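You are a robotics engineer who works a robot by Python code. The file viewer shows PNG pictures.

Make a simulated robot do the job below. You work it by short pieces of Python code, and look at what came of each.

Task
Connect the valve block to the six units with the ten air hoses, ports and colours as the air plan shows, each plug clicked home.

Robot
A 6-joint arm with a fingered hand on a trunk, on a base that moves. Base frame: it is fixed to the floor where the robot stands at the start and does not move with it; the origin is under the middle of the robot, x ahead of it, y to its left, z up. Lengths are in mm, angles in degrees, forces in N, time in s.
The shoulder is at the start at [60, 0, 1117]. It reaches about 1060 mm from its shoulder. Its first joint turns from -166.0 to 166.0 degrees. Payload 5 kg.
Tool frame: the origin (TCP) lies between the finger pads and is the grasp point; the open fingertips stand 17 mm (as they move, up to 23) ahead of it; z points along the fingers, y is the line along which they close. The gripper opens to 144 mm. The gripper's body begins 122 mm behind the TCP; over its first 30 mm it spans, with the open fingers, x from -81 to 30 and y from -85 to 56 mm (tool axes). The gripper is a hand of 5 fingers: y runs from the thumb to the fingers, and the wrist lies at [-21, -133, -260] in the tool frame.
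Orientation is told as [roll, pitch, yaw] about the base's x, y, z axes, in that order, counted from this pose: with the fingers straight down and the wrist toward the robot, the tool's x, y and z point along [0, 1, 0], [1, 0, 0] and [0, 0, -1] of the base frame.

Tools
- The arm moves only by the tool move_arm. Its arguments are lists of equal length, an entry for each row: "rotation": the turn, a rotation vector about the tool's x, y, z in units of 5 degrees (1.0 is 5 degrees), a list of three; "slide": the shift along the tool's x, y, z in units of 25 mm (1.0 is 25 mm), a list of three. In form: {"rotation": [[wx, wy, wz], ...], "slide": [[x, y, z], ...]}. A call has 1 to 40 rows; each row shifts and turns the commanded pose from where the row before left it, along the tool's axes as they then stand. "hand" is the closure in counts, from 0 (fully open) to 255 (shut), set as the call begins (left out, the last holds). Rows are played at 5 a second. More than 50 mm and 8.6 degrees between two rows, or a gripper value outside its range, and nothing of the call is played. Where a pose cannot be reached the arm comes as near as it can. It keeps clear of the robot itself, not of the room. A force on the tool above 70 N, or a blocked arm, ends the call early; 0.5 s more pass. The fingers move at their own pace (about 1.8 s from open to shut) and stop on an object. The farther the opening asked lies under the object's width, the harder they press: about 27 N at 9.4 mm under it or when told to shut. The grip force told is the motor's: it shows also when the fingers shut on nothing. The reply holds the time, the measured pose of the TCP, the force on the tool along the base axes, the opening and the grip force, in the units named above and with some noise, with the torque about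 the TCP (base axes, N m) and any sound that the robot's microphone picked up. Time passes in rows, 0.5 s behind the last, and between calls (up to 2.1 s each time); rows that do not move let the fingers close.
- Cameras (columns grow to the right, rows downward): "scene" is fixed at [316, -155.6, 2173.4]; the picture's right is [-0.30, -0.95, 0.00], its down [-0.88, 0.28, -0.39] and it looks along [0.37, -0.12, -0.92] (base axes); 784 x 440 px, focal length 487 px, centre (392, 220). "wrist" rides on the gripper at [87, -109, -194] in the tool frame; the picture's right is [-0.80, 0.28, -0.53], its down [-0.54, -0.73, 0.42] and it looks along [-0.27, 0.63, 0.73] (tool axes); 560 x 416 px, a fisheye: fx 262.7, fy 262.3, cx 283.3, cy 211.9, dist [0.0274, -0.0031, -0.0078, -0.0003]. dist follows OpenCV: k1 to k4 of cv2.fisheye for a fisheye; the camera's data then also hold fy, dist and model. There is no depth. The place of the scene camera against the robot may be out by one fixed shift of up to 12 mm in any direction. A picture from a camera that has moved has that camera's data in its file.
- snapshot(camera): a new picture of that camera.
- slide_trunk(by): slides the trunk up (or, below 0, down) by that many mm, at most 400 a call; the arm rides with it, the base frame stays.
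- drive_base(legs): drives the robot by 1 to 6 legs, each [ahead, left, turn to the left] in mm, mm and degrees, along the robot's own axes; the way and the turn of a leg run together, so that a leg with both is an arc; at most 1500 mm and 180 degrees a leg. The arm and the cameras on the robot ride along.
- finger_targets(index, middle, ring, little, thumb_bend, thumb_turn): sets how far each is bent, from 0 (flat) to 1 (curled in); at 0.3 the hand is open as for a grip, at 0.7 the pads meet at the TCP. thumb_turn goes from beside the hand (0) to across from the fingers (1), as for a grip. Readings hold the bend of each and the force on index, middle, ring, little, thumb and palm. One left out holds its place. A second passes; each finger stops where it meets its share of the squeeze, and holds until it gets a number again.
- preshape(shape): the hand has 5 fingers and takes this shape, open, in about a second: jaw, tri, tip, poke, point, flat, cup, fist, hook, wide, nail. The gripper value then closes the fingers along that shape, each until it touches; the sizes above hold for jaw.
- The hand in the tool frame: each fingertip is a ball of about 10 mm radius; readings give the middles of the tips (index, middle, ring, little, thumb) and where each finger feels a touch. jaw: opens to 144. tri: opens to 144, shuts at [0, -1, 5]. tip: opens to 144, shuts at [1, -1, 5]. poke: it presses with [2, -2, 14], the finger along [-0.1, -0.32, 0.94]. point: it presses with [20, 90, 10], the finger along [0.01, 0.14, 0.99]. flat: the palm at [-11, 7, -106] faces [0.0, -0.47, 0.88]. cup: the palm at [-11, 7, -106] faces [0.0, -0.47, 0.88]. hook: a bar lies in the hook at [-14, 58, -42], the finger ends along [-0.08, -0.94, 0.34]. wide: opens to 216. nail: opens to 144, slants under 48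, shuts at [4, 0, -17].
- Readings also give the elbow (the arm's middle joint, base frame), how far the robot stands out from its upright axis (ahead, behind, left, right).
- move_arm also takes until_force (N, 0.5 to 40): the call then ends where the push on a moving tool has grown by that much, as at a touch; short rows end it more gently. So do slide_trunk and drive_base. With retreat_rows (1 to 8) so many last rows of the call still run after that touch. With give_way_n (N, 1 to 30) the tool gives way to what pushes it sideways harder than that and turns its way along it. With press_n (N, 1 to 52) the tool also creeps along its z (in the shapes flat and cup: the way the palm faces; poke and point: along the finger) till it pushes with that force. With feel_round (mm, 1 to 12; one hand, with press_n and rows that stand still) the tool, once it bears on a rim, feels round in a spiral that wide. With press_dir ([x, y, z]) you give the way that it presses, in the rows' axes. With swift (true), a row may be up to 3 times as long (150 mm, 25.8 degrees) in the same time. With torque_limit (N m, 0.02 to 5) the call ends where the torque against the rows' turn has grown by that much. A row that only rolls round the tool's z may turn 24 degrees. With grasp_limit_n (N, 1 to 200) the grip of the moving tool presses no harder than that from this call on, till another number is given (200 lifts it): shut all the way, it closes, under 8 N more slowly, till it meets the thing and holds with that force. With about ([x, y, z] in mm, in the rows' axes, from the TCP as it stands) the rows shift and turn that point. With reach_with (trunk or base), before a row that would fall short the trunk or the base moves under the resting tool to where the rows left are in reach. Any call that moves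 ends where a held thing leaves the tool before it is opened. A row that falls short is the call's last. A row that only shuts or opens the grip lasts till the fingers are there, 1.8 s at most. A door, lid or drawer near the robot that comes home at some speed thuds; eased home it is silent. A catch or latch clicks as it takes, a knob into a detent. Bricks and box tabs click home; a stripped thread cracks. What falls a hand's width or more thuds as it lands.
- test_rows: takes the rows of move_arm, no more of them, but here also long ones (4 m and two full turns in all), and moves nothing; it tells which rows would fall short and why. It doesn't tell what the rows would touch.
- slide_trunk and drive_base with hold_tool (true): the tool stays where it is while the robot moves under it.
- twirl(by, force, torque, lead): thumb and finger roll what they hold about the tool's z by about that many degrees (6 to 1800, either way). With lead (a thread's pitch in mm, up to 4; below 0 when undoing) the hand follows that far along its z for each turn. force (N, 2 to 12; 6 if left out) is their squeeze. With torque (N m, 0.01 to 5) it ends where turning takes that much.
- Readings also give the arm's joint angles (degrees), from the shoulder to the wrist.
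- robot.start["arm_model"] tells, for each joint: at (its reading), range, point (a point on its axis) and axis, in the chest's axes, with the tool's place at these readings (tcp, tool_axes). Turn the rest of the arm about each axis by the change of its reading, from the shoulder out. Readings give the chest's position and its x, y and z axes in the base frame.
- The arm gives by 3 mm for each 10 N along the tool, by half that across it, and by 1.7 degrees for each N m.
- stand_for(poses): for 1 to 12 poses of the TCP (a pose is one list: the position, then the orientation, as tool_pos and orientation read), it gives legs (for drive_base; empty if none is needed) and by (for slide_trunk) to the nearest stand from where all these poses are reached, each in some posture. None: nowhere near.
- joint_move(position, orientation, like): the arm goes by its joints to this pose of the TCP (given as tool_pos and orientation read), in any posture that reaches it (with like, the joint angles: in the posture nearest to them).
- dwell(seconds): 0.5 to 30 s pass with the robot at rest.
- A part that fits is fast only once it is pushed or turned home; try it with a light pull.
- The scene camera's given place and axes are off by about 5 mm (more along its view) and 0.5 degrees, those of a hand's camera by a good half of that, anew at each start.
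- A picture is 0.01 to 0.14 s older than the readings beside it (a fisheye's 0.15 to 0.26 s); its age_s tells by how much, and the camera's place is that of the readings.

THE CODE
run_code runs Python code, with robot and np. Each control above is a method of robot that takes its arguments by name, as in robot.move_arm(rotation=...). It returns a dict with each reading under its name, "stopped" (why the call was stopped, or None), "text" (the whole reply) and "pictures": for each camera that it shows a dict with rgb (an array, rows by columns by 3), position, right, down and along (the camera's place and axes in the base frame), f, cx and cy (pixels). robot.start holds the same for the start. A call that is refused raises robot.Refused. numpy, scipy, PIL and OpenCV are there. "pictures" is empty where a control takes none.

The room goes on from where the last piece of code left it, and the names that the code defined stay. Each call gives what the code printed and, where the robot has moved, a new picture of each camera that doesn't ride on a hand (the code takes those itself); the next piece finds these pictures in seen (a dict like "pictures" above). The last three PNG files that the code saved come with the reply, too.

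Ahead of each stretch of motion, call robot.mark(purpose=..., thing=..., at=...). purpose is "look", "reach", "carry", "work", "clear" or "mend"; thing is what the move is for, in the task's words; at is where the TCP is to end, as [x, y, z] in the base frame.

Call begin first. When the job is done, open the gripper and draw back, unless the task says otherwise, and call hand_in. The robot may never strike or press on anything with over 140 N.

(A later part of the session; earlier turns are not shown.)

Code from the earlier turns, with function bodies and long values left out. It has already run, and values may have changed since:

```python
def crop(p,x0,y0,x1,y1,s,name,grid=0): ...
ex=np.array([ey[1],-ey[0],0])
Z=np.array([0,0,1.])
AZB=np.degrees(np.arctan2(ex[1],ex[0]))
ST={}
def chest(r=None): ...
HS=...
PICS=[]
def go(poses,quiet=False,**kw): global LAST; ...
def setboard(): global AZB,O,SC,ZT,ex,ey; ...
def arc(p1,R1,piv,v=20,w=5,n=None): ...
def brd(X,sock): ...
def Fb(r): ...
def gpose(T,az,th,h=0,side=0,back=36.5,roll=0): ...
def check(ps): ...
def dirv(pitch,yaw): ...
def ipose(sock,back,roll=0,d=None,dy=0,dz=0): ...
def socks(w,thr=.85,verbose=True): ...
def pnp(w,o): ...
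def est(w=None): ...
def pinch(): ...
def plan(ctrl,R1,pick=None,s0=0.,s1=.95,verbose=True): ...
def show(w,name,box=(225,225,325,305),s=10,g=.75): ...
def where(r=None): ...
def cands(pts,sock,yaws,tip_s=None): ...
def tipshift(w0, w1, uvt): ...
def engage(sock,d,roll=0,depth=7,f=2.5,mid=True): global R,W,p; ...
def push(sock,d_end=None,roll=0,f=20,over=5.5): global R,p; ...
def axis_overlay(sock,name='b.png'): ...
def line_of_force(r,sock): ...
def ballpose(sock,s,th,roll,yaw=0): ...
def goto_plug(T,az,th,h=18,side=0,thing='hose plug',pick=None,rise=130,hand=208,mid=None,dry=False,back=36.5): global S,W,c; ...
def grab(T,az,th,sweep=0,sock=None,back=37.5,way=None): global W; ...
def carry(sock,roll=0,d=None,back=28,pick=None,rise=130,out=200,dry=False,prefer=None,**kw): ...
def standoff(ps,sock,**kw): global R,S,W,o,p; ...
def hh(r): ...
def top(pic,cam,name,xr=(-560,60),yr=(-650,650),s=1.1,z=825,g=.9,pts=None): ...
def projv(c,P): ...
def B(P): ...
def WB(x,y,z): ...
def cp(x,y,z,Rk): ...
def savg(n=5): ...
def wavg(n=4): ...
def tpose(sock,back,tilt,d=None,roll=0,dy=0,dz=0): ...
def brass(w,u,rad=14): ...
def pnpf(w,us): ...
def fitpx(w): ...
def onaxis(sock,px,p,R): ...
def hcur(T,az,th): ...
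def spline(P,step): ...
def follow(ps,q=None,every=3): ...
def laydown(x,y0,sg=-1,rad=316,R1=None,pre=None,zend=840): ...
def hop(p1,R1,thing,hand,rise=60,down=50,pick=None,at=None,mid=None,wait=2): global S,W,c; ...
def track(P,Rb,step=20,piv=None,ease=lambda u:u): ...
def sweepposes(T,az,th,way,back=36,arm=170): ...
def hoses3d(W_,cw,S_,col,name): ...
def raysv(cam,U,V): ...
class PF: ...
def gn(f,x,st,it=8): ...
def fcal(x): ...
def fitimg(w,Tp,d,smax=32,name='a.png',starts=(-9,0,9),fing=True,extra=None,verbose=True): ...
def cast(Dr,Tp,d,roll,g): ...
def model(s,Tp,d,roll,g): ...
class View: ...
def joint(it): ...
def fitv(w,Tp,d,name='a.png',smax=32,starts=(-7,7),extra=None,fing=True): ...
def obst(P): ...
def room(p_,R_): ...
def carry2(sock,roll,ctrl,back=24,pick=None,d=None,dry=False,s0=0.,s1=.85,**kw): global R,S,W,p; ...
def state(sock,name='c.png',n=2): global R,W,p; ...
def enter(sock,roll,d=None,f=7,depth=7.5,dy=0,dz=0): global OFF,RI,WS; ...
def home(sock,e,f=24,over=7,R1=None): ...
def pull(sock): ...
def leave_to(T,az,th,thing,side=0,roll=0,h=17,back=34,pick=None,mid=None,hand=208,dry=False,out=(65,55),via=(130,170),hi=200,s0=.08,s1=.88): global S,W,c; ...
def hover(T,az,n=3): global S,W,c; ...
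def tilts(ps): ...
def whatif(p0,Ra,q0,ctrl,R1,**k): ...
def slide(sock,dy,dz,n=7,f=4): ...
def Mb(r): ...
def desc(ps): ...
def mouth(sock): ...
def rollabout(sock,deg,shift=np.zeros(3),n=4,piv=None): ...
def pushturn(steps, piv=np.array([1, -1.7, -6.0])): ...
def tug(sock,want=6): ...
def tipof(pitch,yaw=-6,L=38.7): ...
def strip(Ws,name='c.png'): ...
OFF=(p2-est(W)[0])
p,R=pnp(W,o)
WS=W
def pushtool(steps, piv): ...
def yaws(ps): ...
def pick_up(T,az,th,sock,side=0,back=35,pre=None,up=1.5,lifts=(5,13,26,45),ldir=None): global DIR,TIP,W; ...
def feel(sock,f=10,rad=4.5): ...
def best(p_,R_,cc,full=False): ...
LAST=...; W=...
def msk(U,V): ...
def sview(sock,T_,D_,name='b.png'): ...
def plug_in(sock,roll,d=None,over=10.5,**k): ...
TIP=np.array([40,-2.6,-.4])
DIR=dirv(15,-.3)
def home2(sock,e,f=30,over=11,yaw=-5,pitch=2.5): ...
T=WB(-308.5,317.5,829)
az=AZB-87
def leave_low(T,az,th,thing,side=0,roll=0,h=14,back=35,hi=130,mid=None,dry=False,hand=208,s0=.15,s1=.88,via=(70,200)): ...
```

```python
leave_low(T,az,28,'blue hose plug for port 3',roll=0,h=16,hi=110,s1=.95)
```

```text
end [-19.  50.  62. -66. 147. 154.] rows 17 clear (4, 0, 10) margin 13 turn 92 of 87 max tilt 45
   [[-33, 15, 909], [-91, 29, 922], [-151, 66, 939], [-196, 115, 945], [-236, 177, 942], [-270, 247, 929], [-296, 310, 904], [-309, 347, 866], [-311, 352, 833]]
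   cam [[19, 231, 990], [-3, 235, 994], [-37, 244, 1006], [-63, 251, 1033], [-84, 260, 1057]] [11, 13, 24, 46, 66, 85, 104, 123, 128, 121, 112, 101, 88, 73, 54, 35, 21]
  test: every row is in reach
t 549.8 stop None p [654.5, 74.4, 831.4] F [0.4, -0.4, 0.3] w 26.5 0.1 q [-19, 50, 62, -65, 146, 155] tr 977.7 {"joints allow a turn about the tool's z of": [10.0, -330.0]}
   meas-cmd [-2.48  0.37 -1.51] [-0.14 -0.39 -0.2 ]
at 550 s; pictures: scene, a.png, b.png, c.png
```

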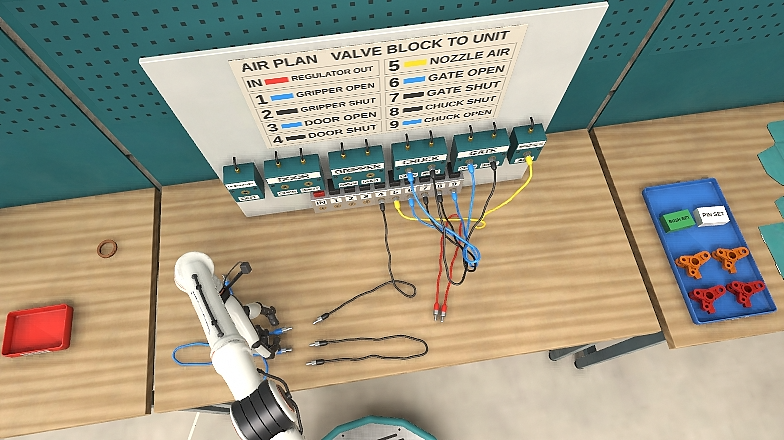

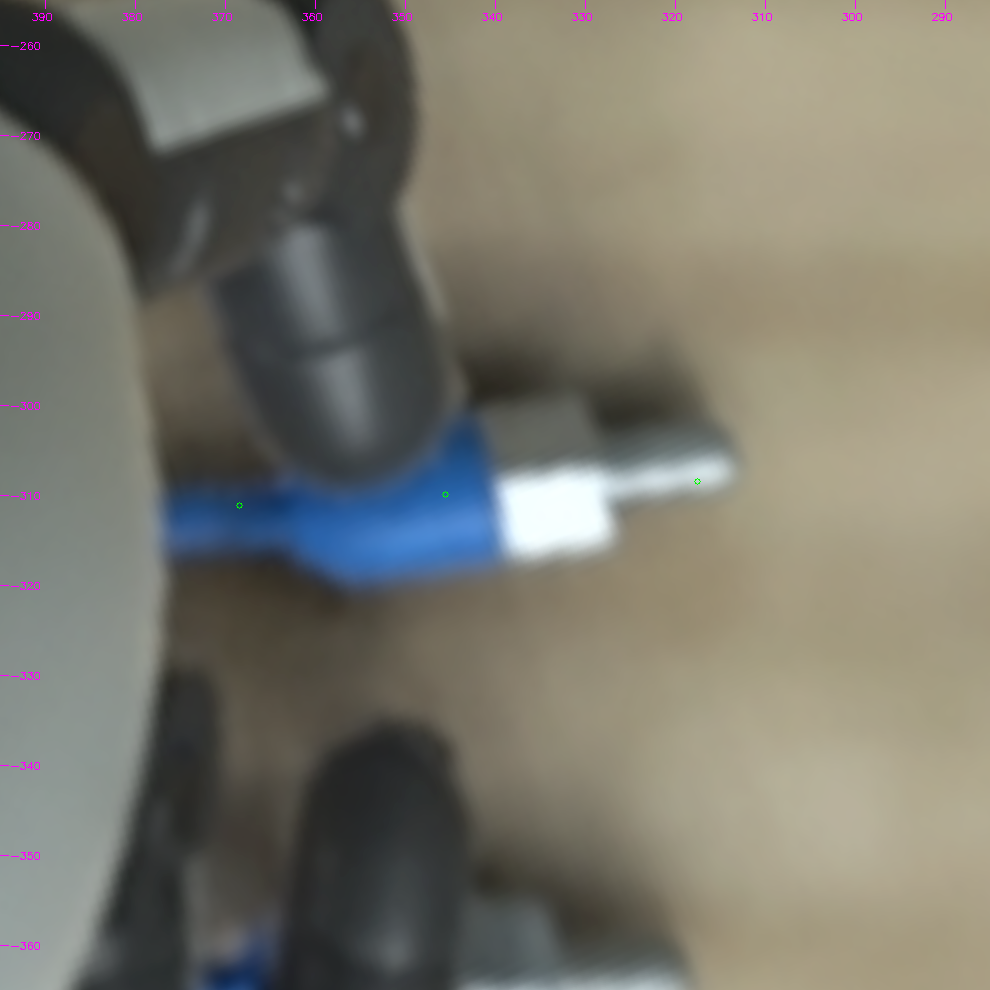

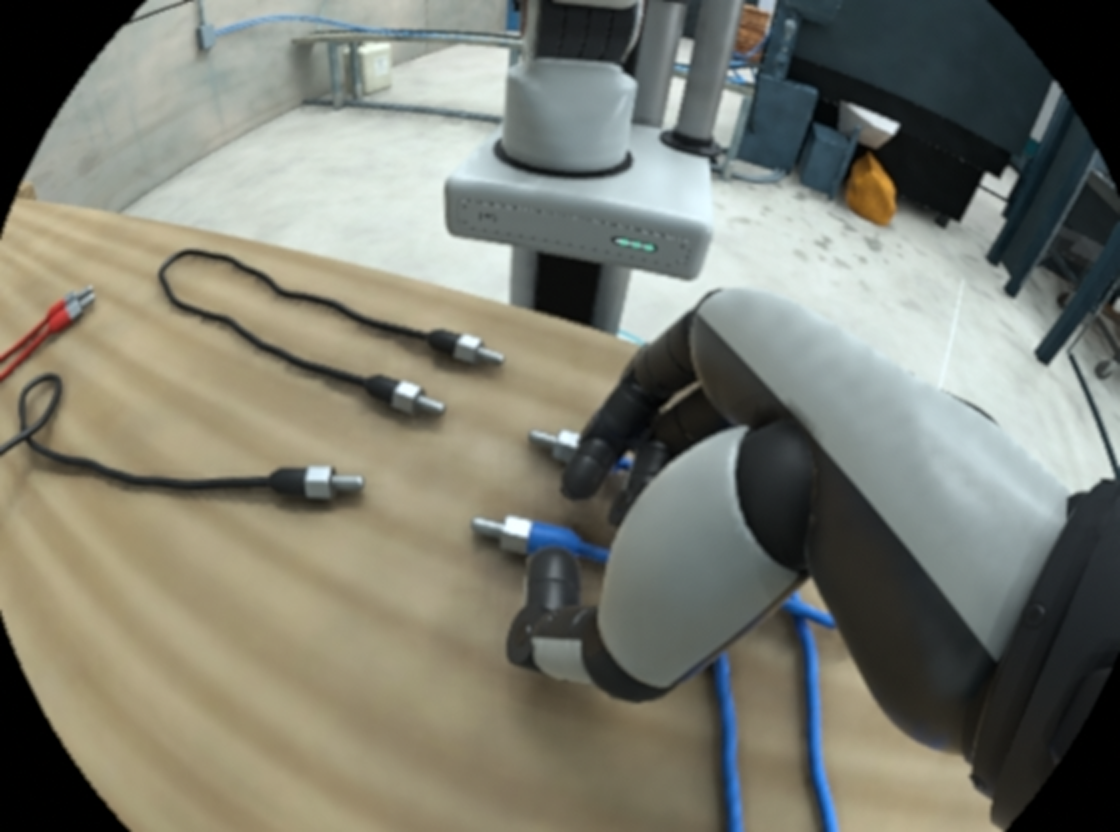

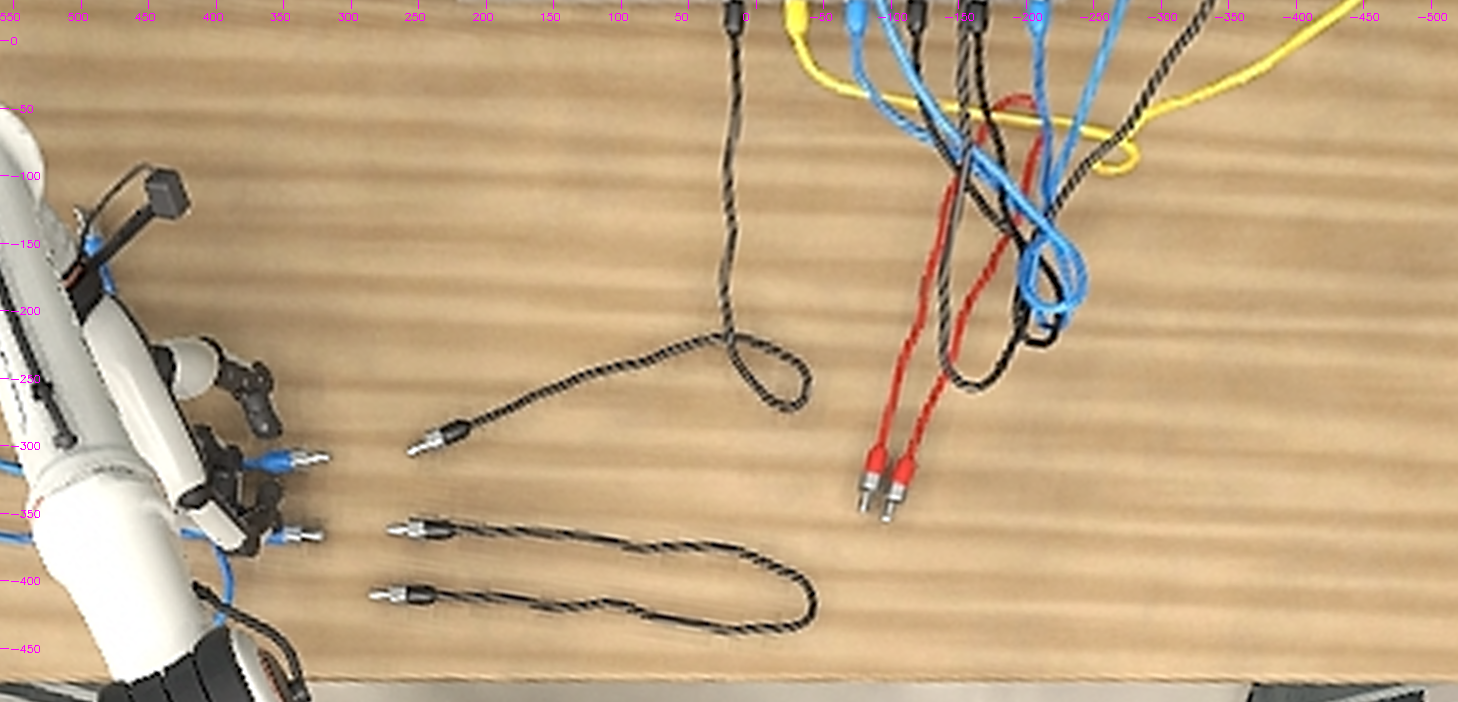

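```python
T=WB(-305.7,313,829); az=AZB-83
pre=[gpose(T,az,28,h,s,34.5) for h,s in ((12,-1),(8.5,-4),(5,-5))]
if pick_up(T,az,28,'L3',side=-5,back=34.5,pre=pre):
    carry2('L3',-43,lambda p0,p1:[p0+Z*40,WB(-240,200,930),p1-ex*120+Z*20,p1-ex*50],pick=lambda q:q[4]>0,d=dirv(15,-1),dry=True)
```

```text
touch h -1.4 [0.3, 0.1, 0.1] None True
shut 11.3 24.2 [[4.9, 13.2, -17.0], [3.1, -18.0, -18.9]] [[4.8, 6.3, -12.2], None, None, None, [4.6, -10.3, -11.1]]
t 554.7 stop None p [662.1, 66.9, 861.2] F [0.6, -0.5, 0.0] w 7.2 11.9 q [-19, 48, 61, -74, 153, 145] tr 977.7 {'touch': [[4.0, 4.6, -11.1], None, None, None, [4.4, -9.0, -11.0]], "joints allow a turn about the tool's z of": [10.0, -330.0]}
   meas-cmd [-0.68 -0.29 -1.58] [ 0.05 -0.17 -0.  ]
[[5.0, 12.1, -15.6], [3.4, -16.4, -17.7]] [11.5, 0.0, 0.0, 0.0, 11.6, 0.0]
  rms 5.77 tip [36.4 -2.6 -0.3] pitch 19.2 yaw 1.0 pinch at 35.8
  rms 5.78 tip [35.9 -1.8  1. ] pitch 19.1 yaw 0.8 pinch at 35.8
  rms 5.81 tip [35.7 -1.8  1. ] pitch 20.6 yaw 1.8 pinch at 35.7
[36.09 -2.14  0.43] [0.94 0.02 0.33]
  end [  -4.   51.   70. -115.  104.  100.] rows 15 clear (26, 198, 0) margin 11 turn 88 of 87 max tilt 45
  home [  -3.   59.   54. -115.  104.   92.] True [[-304, 344, 868], [-289, 311, 891], [-262, 253, 908], [-230, 194, 916], [-196, 140, 920], [-157, 94, 919], [-101, 60, 912], [-59, 56, 909]]
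NOT MOVED
at 555 s; pictures: scene, b.png, c.png, a.png
```

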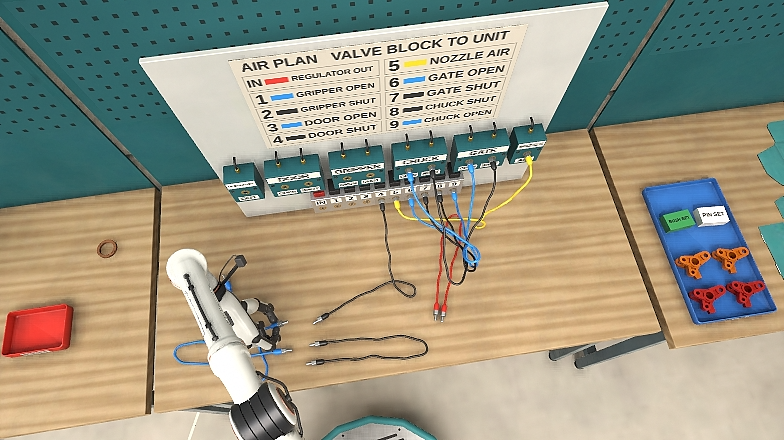

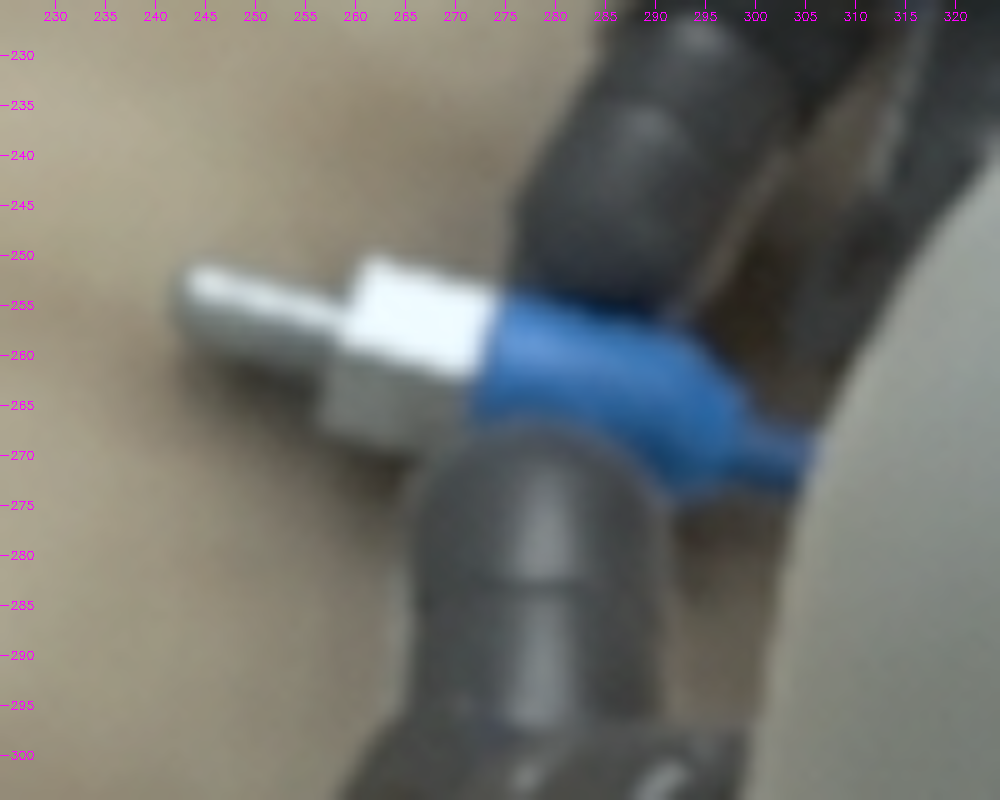

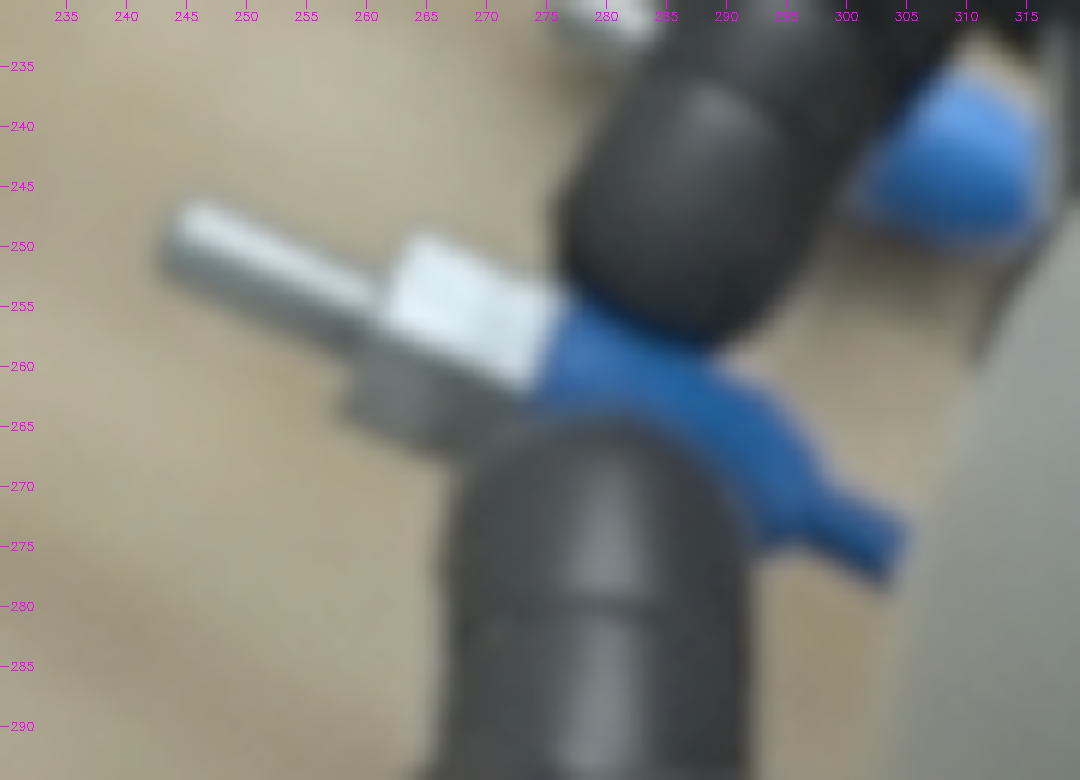

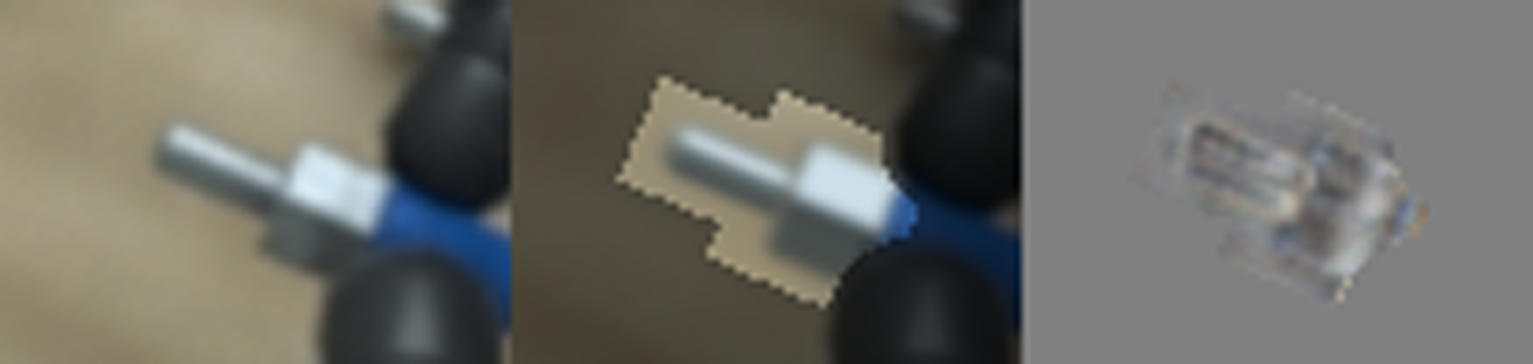

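```python
carry2('L3',-43,lambda p0,p1:[p0+Z*40,WB(-200,270,930),p1-ex*110+Z*15,p1-ex*50],pick=lambda q:q[4]>0,d=dirv(15,0),hand=255)
T2,D2=fitv(W,TIP,DIR,starts=(-7,-3,6)); print(T2,D2,brd(p+R@T2,'L3'))
```

```text
end [  -4.   50.   71. -115.  103.   99.] rows 16 clear (27, 198, 0) margin 11 turn 90 of 88 max tilt 45
  home [  -3.   59.   55. -114.  103.   92.] True [[-304, 345, 868], [-285, 326, 889], [-255, 285, 905], [-223, 234, 914], [-193, 180, 918], [-162, 127, 918], [-126, 80, 915], [-72, 56, 910]]
  test: every row is in reach
t 558.6 stop None p [861.5, -256.9, 911.3] F [0.1, 0.5, 0.1] w 4.2 12.5 q [-4, 50, 70, -115, 103, 99] tr 977.2 {'touch': [[8.8, 6.1, -9.1], None, None, None, [4.5, -9.5, -10.4]], "joints allow a turn about the tool's z of": [40.0, -100.0]}
   meas-cmd [-0.23 -0.61  1.85] [-0.21 -0.04  0.06]
[[7.5, 11.9, -14.8], [3.0, -15.6, -17.7]] [21.6, 0.0, 0.0, 0.1, 21.8, 0.0]
pnp 6 [ 0.67  1.44  0.41 -0.14 -0.01 -0.12] rms 0.24
  rms 10.43 tip [ 42.2 -10.5 -15.8] pitch -8.3 yaw -10.9 pinch at 37.4
  rms 10.44 tip [ 42.3 -11.  -16.6] pitch -9.0 yaw -11.5 pinch at 37.7
  rms 10.45 tip [ 41.8  -9.9 -14.9] pitch -7.6 yaw -10.5 pinch at 36.9
  rms 10.46 tip [ 41.7  -9.7 -14.3] pitch -7.4 yaw -10.5 pinch at 36.7
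[ 42.02 -10.28 -15.47] [ 0.97 -0.19 -0.14] [-22.24  17.78   8.58]
at 560 s; pictures: scene, b.png, c.png, a.png
```

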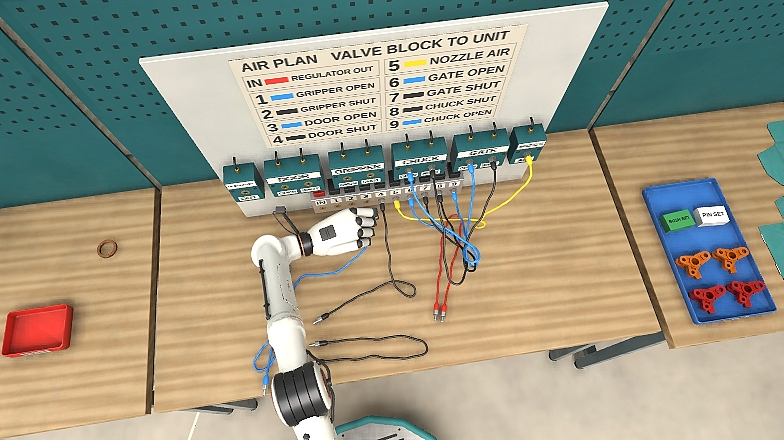

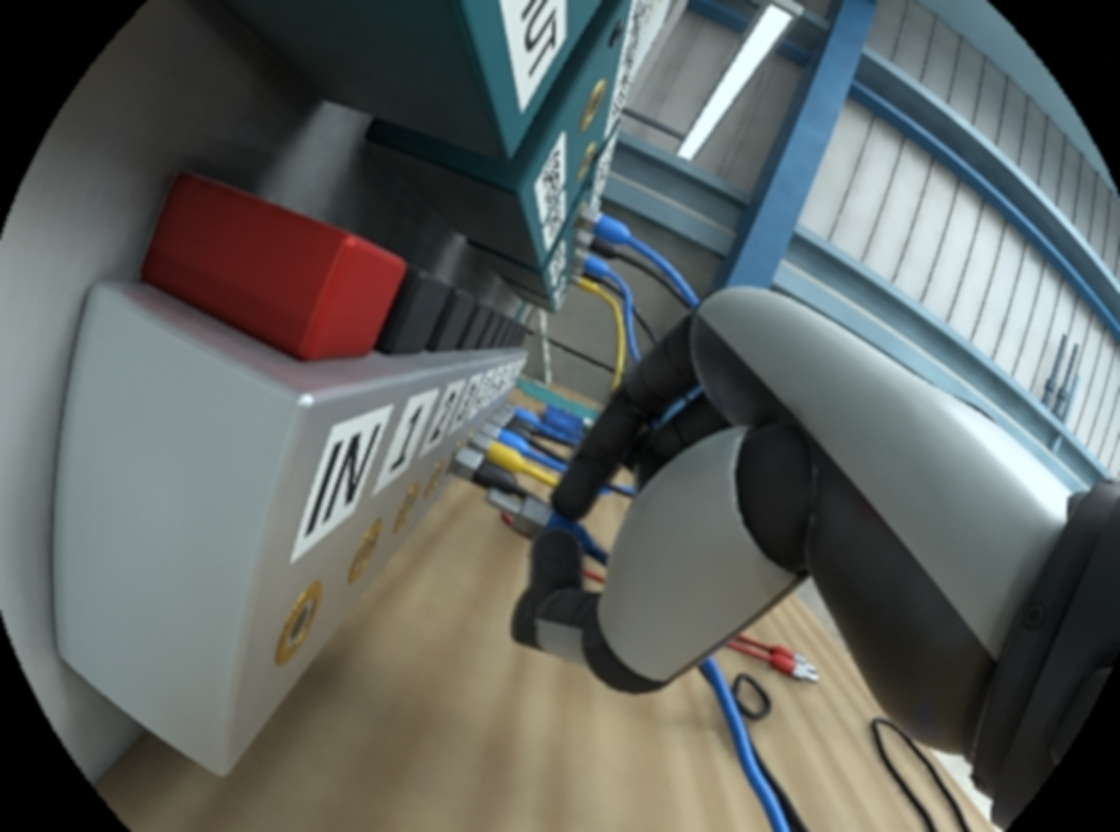

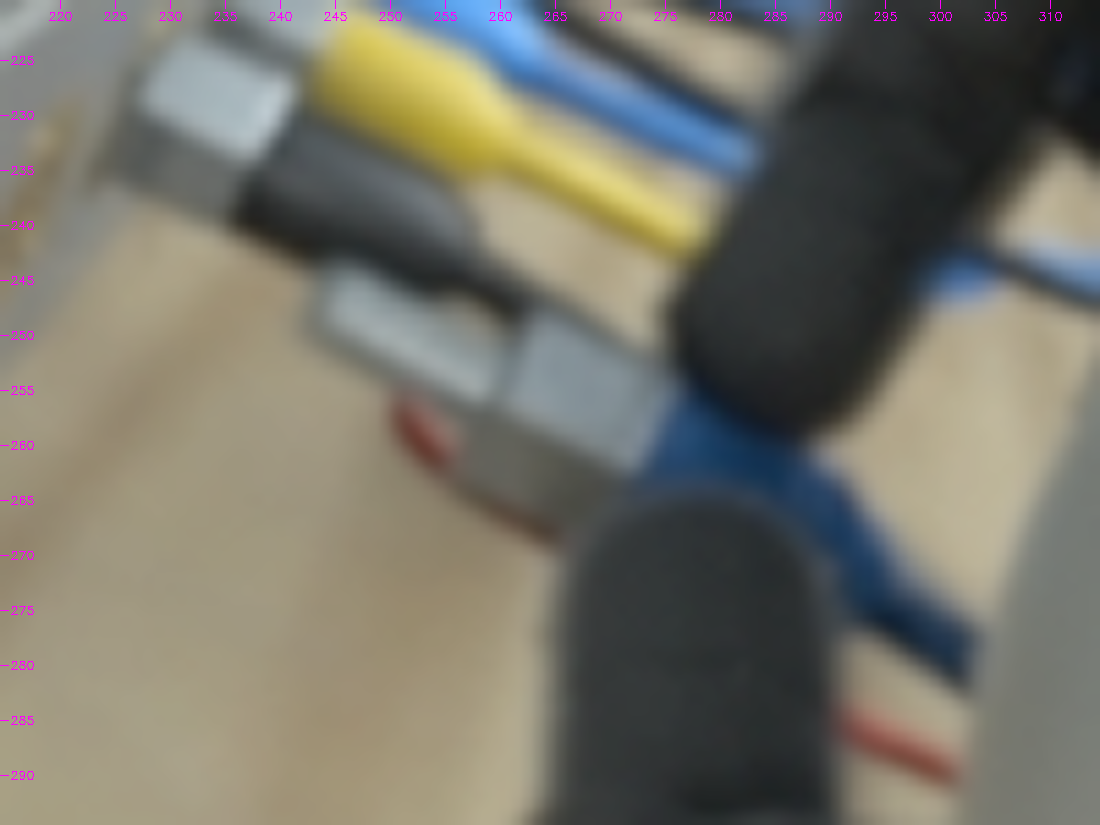

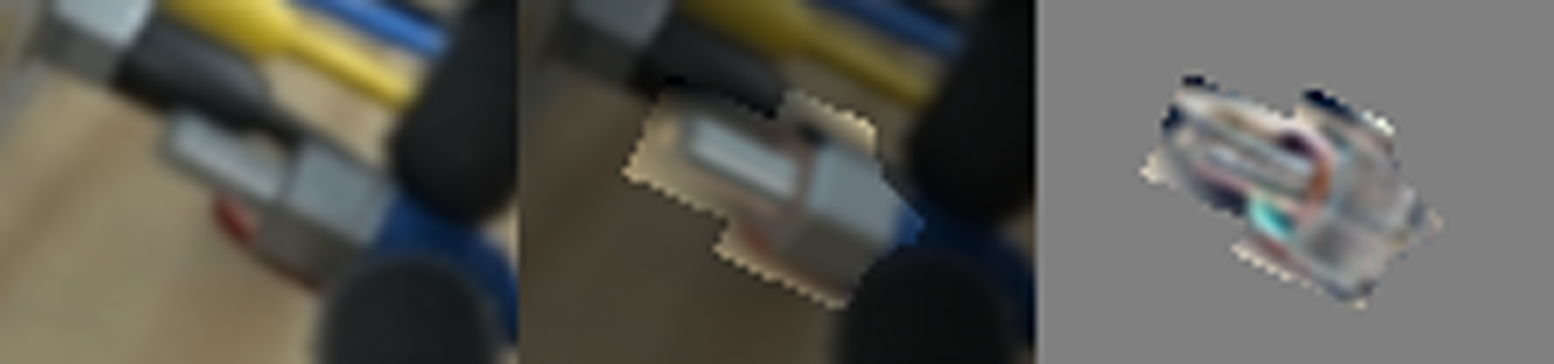

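```python
def msk(U,V): return ~((V<245+(U-245)*.4)&(U>=245)&(U<262))&~((V<248.5+(U-263)*.5)&(U>=262))&~((V>254.5+(U-250)*.5)&(U>248)&(U<258))&~((V>263+(U-258)*.5)&(U>=258))&~((V<244))
T2,D2=fitv(W,np.array([36.5,-1.5,-1]),dirv(12,2),starts=(-6,6),extra=msk); print(T2,D2,brd(p+R@T2,'L3'))
S=savg(3); top(S,SC,'b.png',(-520,30),(-100,700),1.7,z=828)
```

```text
rms 4.40 tip [39.3 -4.6 -7. ] pitch 4.0 yaw -3.4 pinch at 34.7
  rms 4.41 tip [39.1 -4.  -6.2] pitch 4.8 yaw -2.7 pinch at 34.7
  rms 4.43 tip [39.5 -5.  -7.8] pitch 2.4 yaw -4.1 pinch at 34.8
[39.29 -4.51 -6.88] [ 1.   -0.06  0.07] [-22.67   7.39   5.99]
at 560 s; pictures: a.png, b.png
```

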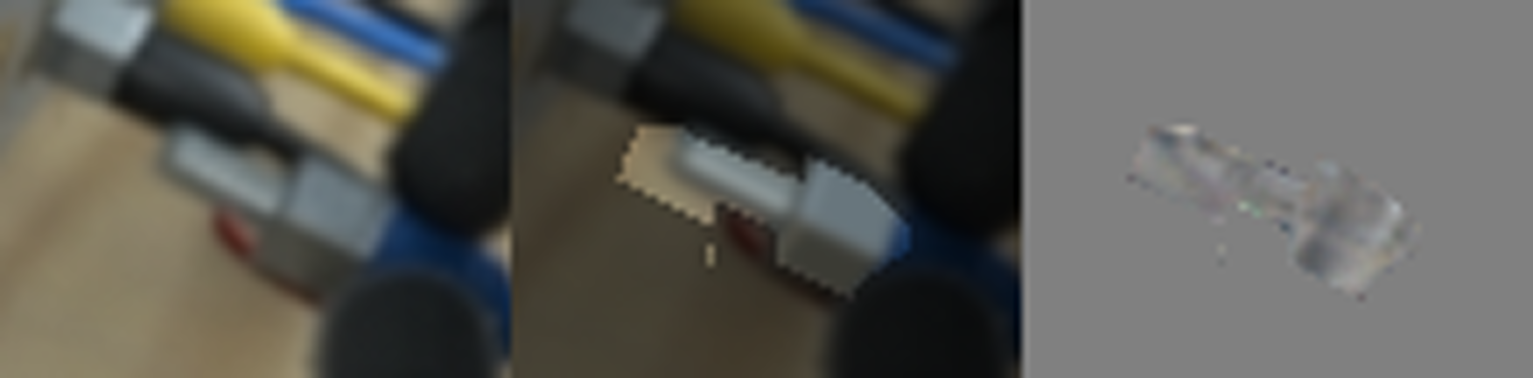

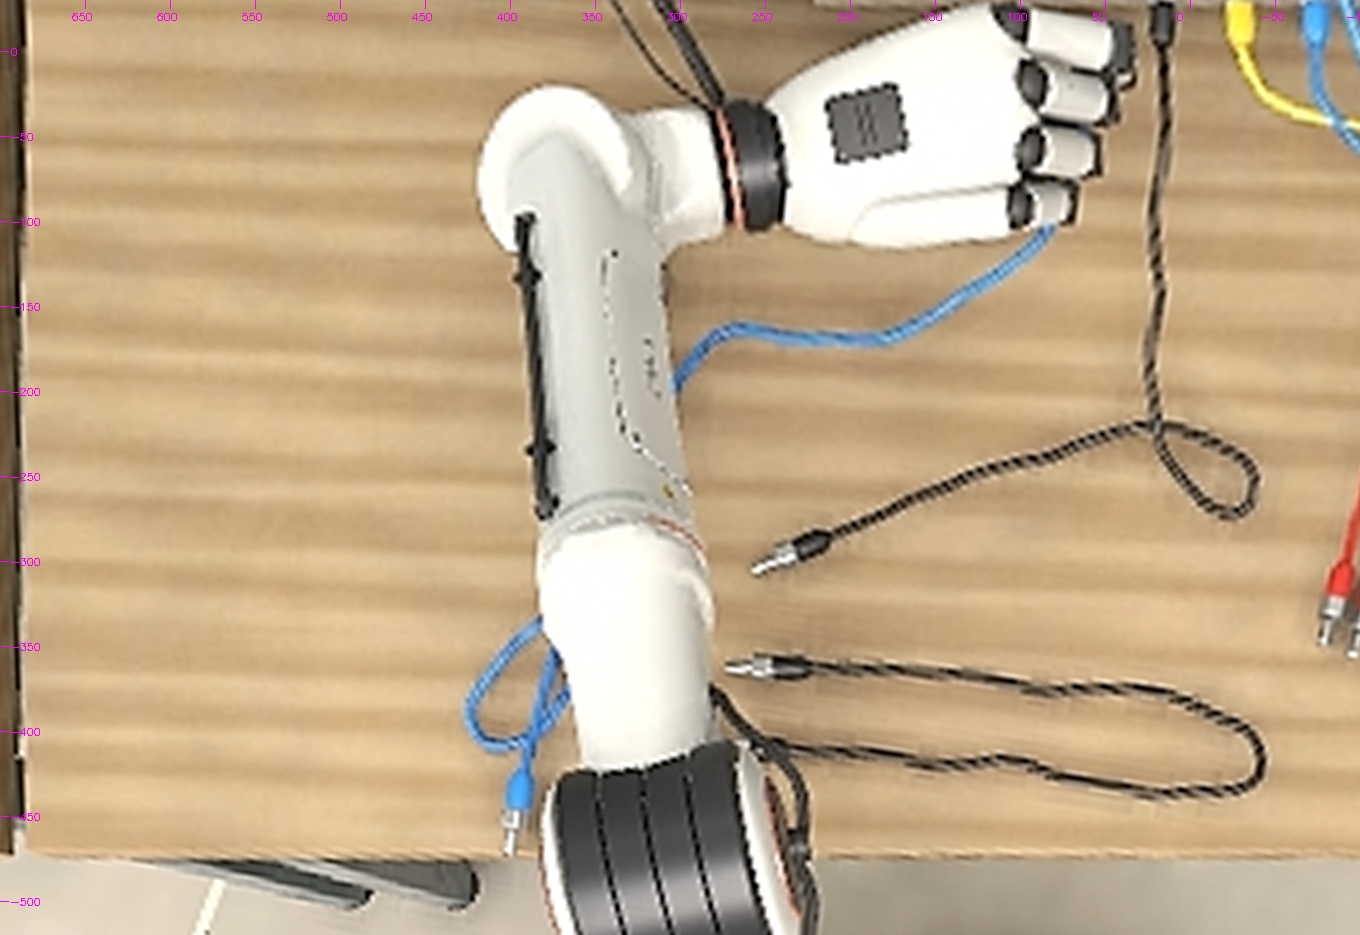

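```python
TIP=np.array([38,-2.8,-3.6]); DIR=dirv(13,0)
OFF=p-est(W)[0]; ST['p'],ST['R']=p,R
p1,R1=ipose('L3',10,-45); ps=arc(p1,R1,TIP,v=6,w=2.5)
r=go(ps+[ps[-1]]); print(np.array(r['fingertips'])[[0,4]].tolist(),r['finger forces'])
W=wavg(3); o=socks(W,.74); p,R=pnp(W,o); show(W,'c.png',(225,225,315,295),12); crop(W,0,0,560,416,2,'b.png')
```

```text
t 561.4 stop None p [872.5, -261.2, 908.1] F [0.6, -0.4, -0.1] w 4.9 12.5 q [-4, 54, 64, -116, 106, 94] tr 977.2 {'touch': [[5.3, 5.3, -9.9], None, None, None, [1.4, -9.2, -9.9]], "joints allow a turn about the tool's z of": [30.0, -100.0]}
   meas-cmd [-1.41 -0.18  0.13] [ 0.29 -0.12 -0.03]
[[5.3, 12.0, -14.8], [5.6, -16.9, -16.5]] [13.1, 0.0, 0.1, 0.0, 12.7, 0.0]
  GrO [2. 1.] 0.68;  LIN [ 5.  -0.8] 0.77;  L1 [3. 1.] 0.63;  L2 [2. 2.] 0.47;
pnp 1 [ 1.59  0.45 -0.83 -0.05  0.03 -0.05] rms 0.02
at 562 s; pictures: scene, c.png, b.png
```

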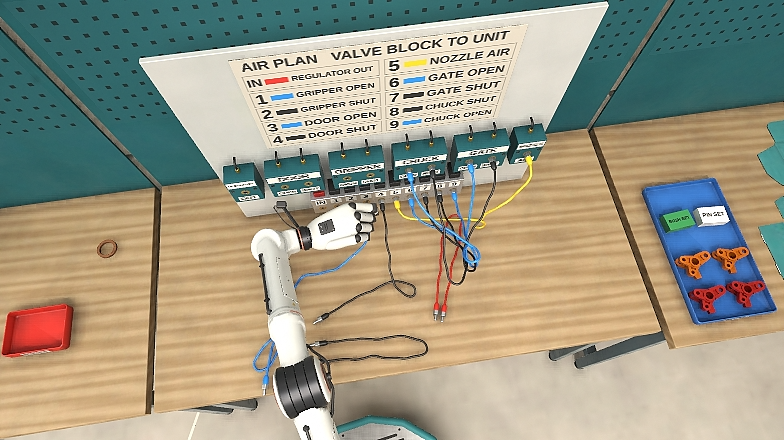

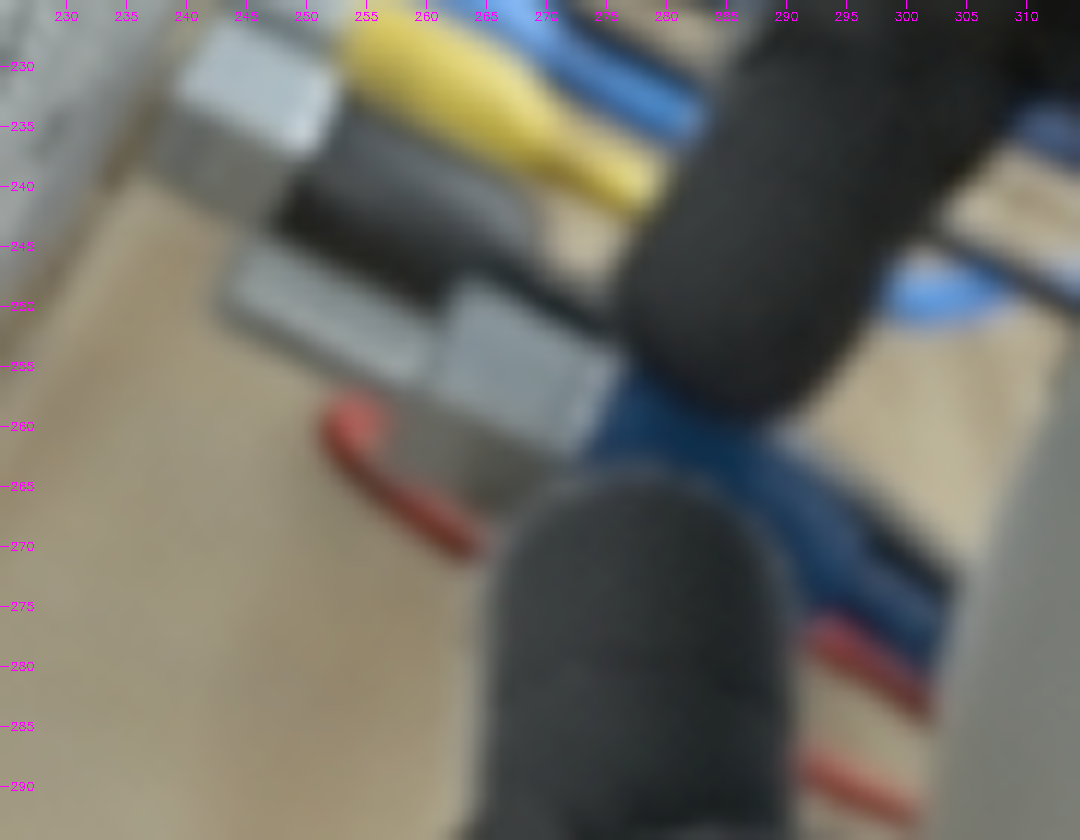

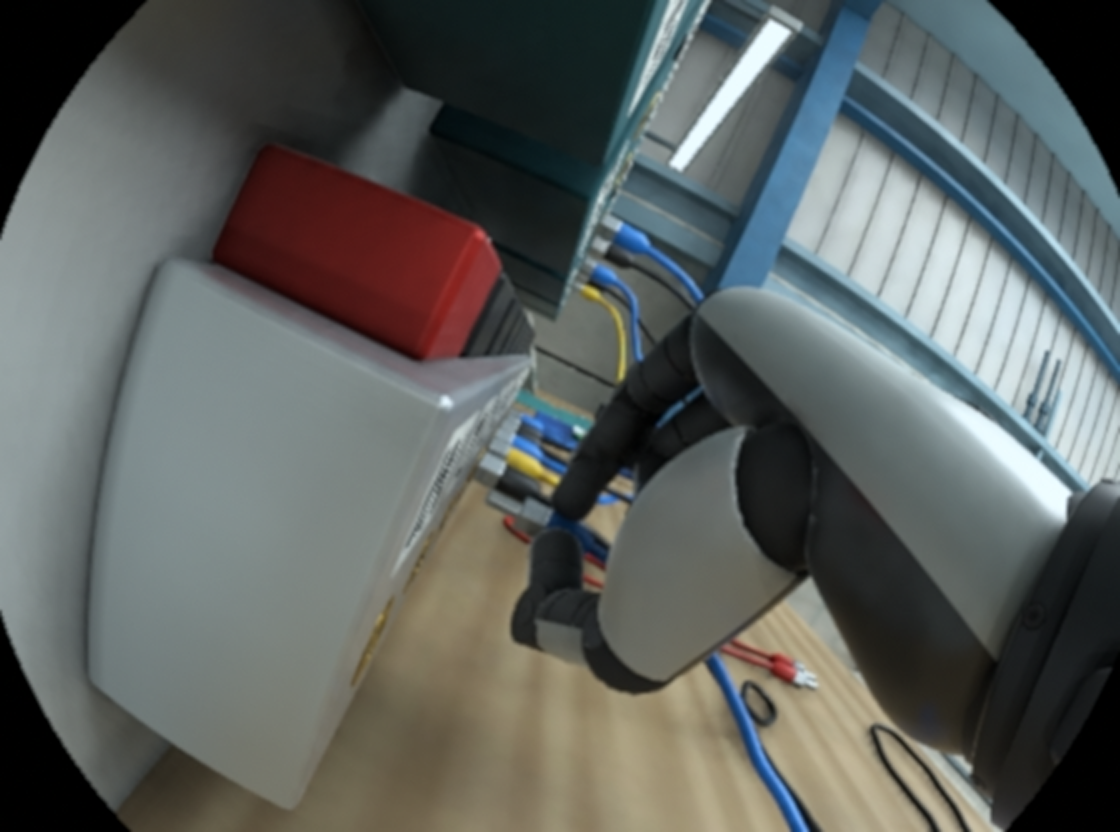

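```python
def msk(U,V): return ~((V<245.7+(U-245)*.42)&(U>=244)&(U<262))&~((V<249+(U-263)*.5)&(U>=262))&~((V>256+(U-250)*.45)&(U>248)&(U<258))&~((V>263.5+(U-258)*.5)&(U>=258))&~((V<245.5))
T2,D2=fitv(W,np.array([37.5,-2,-2.5]),dirv(10,1),starts=(-6,6),extra=msk); print(T2,D2,OFF,p-est(W)[0])
p=(p+est(W)[0]+OFF)/2; print(brd(p+R@T2,'L3'))
```

```text
rms 4.26 tip [37.8 -4.2 -5.2] pitch 6.9 yaw -2.9 pinch at 33.4
  rms 4.26 tip [37.8 -4.4 -5.1] pitch 7.0 yaw -3.1 pinch at 33.4
  rms 4.27 tip [37.7 -4.  -4.8] pitch 7.2 yaw -2.5 pinch at 33.4
[37.77 -4.22 -5.04] [ 0.99 -0.05  0.12] [0.67 1.44 0.41] [ 1.59  0.45 -0.83]
[-10.5    1.73   0.02]
at 562 s; pictures: a.png
```

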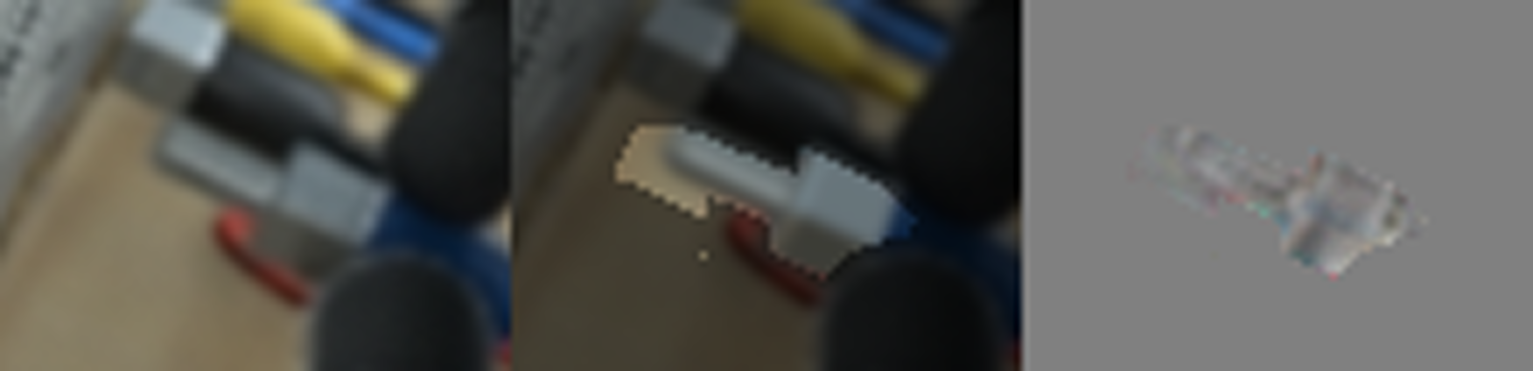

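```python
import inspect
TIP=np.array([37.4,-3.2,-3.4]); DIR=dirv(13,-1)
print(brd(p+R@TIP,'L3'))
ok=plug_in('L3',-45); print(ok)
```

```text
[-10.5   -0.18  -0.46]
stopped in row 7: 
tip [ 2.69  0.1  -0.12] F [-0.5  0.7  0. ] grip 5.0 25.8 [[5.3, 12.0, -14.8], [3.3, -16.0, -17.7]] heard None shift [ 1. -0.]
[ 32.  27. -38.]
stopped in row 2: it sank and bears again, or is held from two sides; the commanded pose is now the measured one ['the tool went since the first touch: [15.4, 0.4, -0.1]']
tip [20.02  2.92  0.87] F [-4.8  0.1  0. ] grip 3.3 27.0 [[5.7, 12.8, -14.1], [4.2, -15.4, -16.9]] heard None shift [ 0.7 -4.8]
[  4.  11. -77.]
None
tip [21.07  1.5   1.33] F [-15.5   0.7   0.5] grip 3.9 26.8 [[5.3, 12.7, -14.8], [3.1, -14.3, -17.4]] heard None shift [ 0.8 -3.6]
[-13.  78.  22.] [29.3, 0.0, 0.0, 0.0, 27.1, 0.0] [[5.6, 5.6, -9.2], None, None, None, [7.8, -8.3, -8.5]]
NO SNAP
False
at 580 s; pictures: scene, c.png
```

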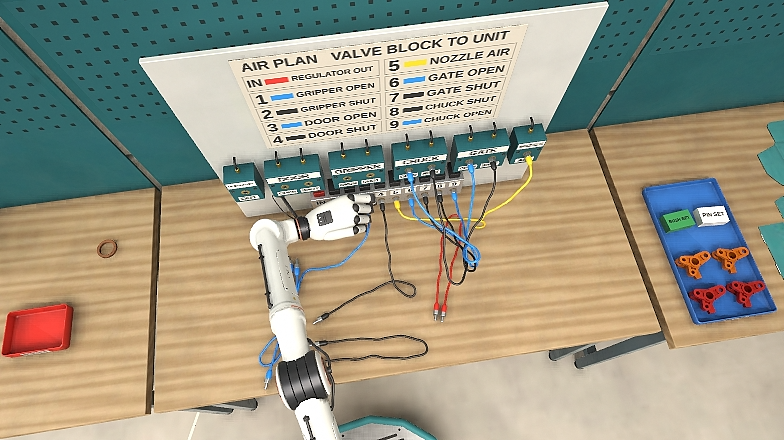

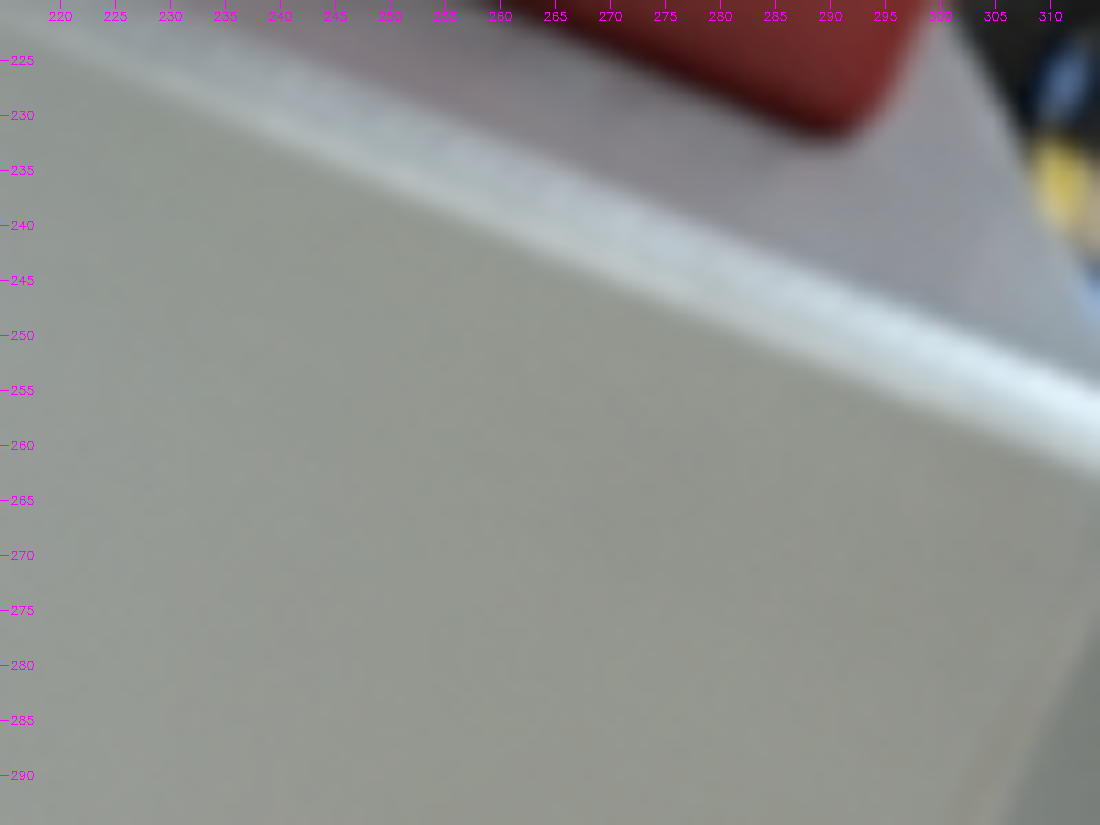

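```python
from PIL import Image
Image.fromarray(np.clip(W['rgb'],0,255).astype(np.uint8)).resize((1120,832),Image.LANCZOS).save('a.png')
Image.fromarray(np.clip(WS['rgb'],0,255).astype(np.uint8)).resize((1120,832),Image.LANCZOS).save('b.png')
print(LAST['text'])
print(B(W['position']), B(WS['position']))
```

```text
clock: 579.9
tool_pos: [905.0, -264.7, 907.6]
orientation: [18.6, -43.7, -103.5]
force: [-15.2, 3.0, 0.5]
wrist_torque: [-0.02, -0.04, 0.16]
grip_width: 3.9
gripper_force: 26.8
shape: nail
bend: [0.74, 1.0, 1.0, 1.0, 0.53, 1.0]
finger forces: [29.3, 0.0, 0.0, 0.0, 27.1, 0.0]
fingertips: [[5.3, 12.7, -14.8], [-12.0, -1.8, -83.9], [-35.8, -5.5, -93.7], [-52.9, -7.4, -101.6], [3.1, -14.3, -17.4]]
touch: [[5.6, 5.6, -9.2], -, -, -, [7.8, -8.3, -8.5]]
joint angles: [-3.2, 61.3, 0.0, 51.6, -116.6, 107.1, 92.3]
elbow: [471.7, -4.5, 1115.8]
joints allow a turn about the tool's z of: [10.0, -100.0]
trunk travel left (down, up): [-387.0, 203.0]
robot x, y, heading: [82.3, -17.0, -0.7]
stands out: [913.0, 319.0, 319.0, 319.0]
chest position: [83.9, -17.1, 976.5]
chest axes: [[1.0, -0.0081, -0.0009], [0.0081, 1.0, -0.0006], [0.0009, 0.0005, 1.0]]
[ 24.46 277.53 985.1 ] [ -6.38 276.2  979.9 ]
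at 580 s; pictures: a.png, b.png
```

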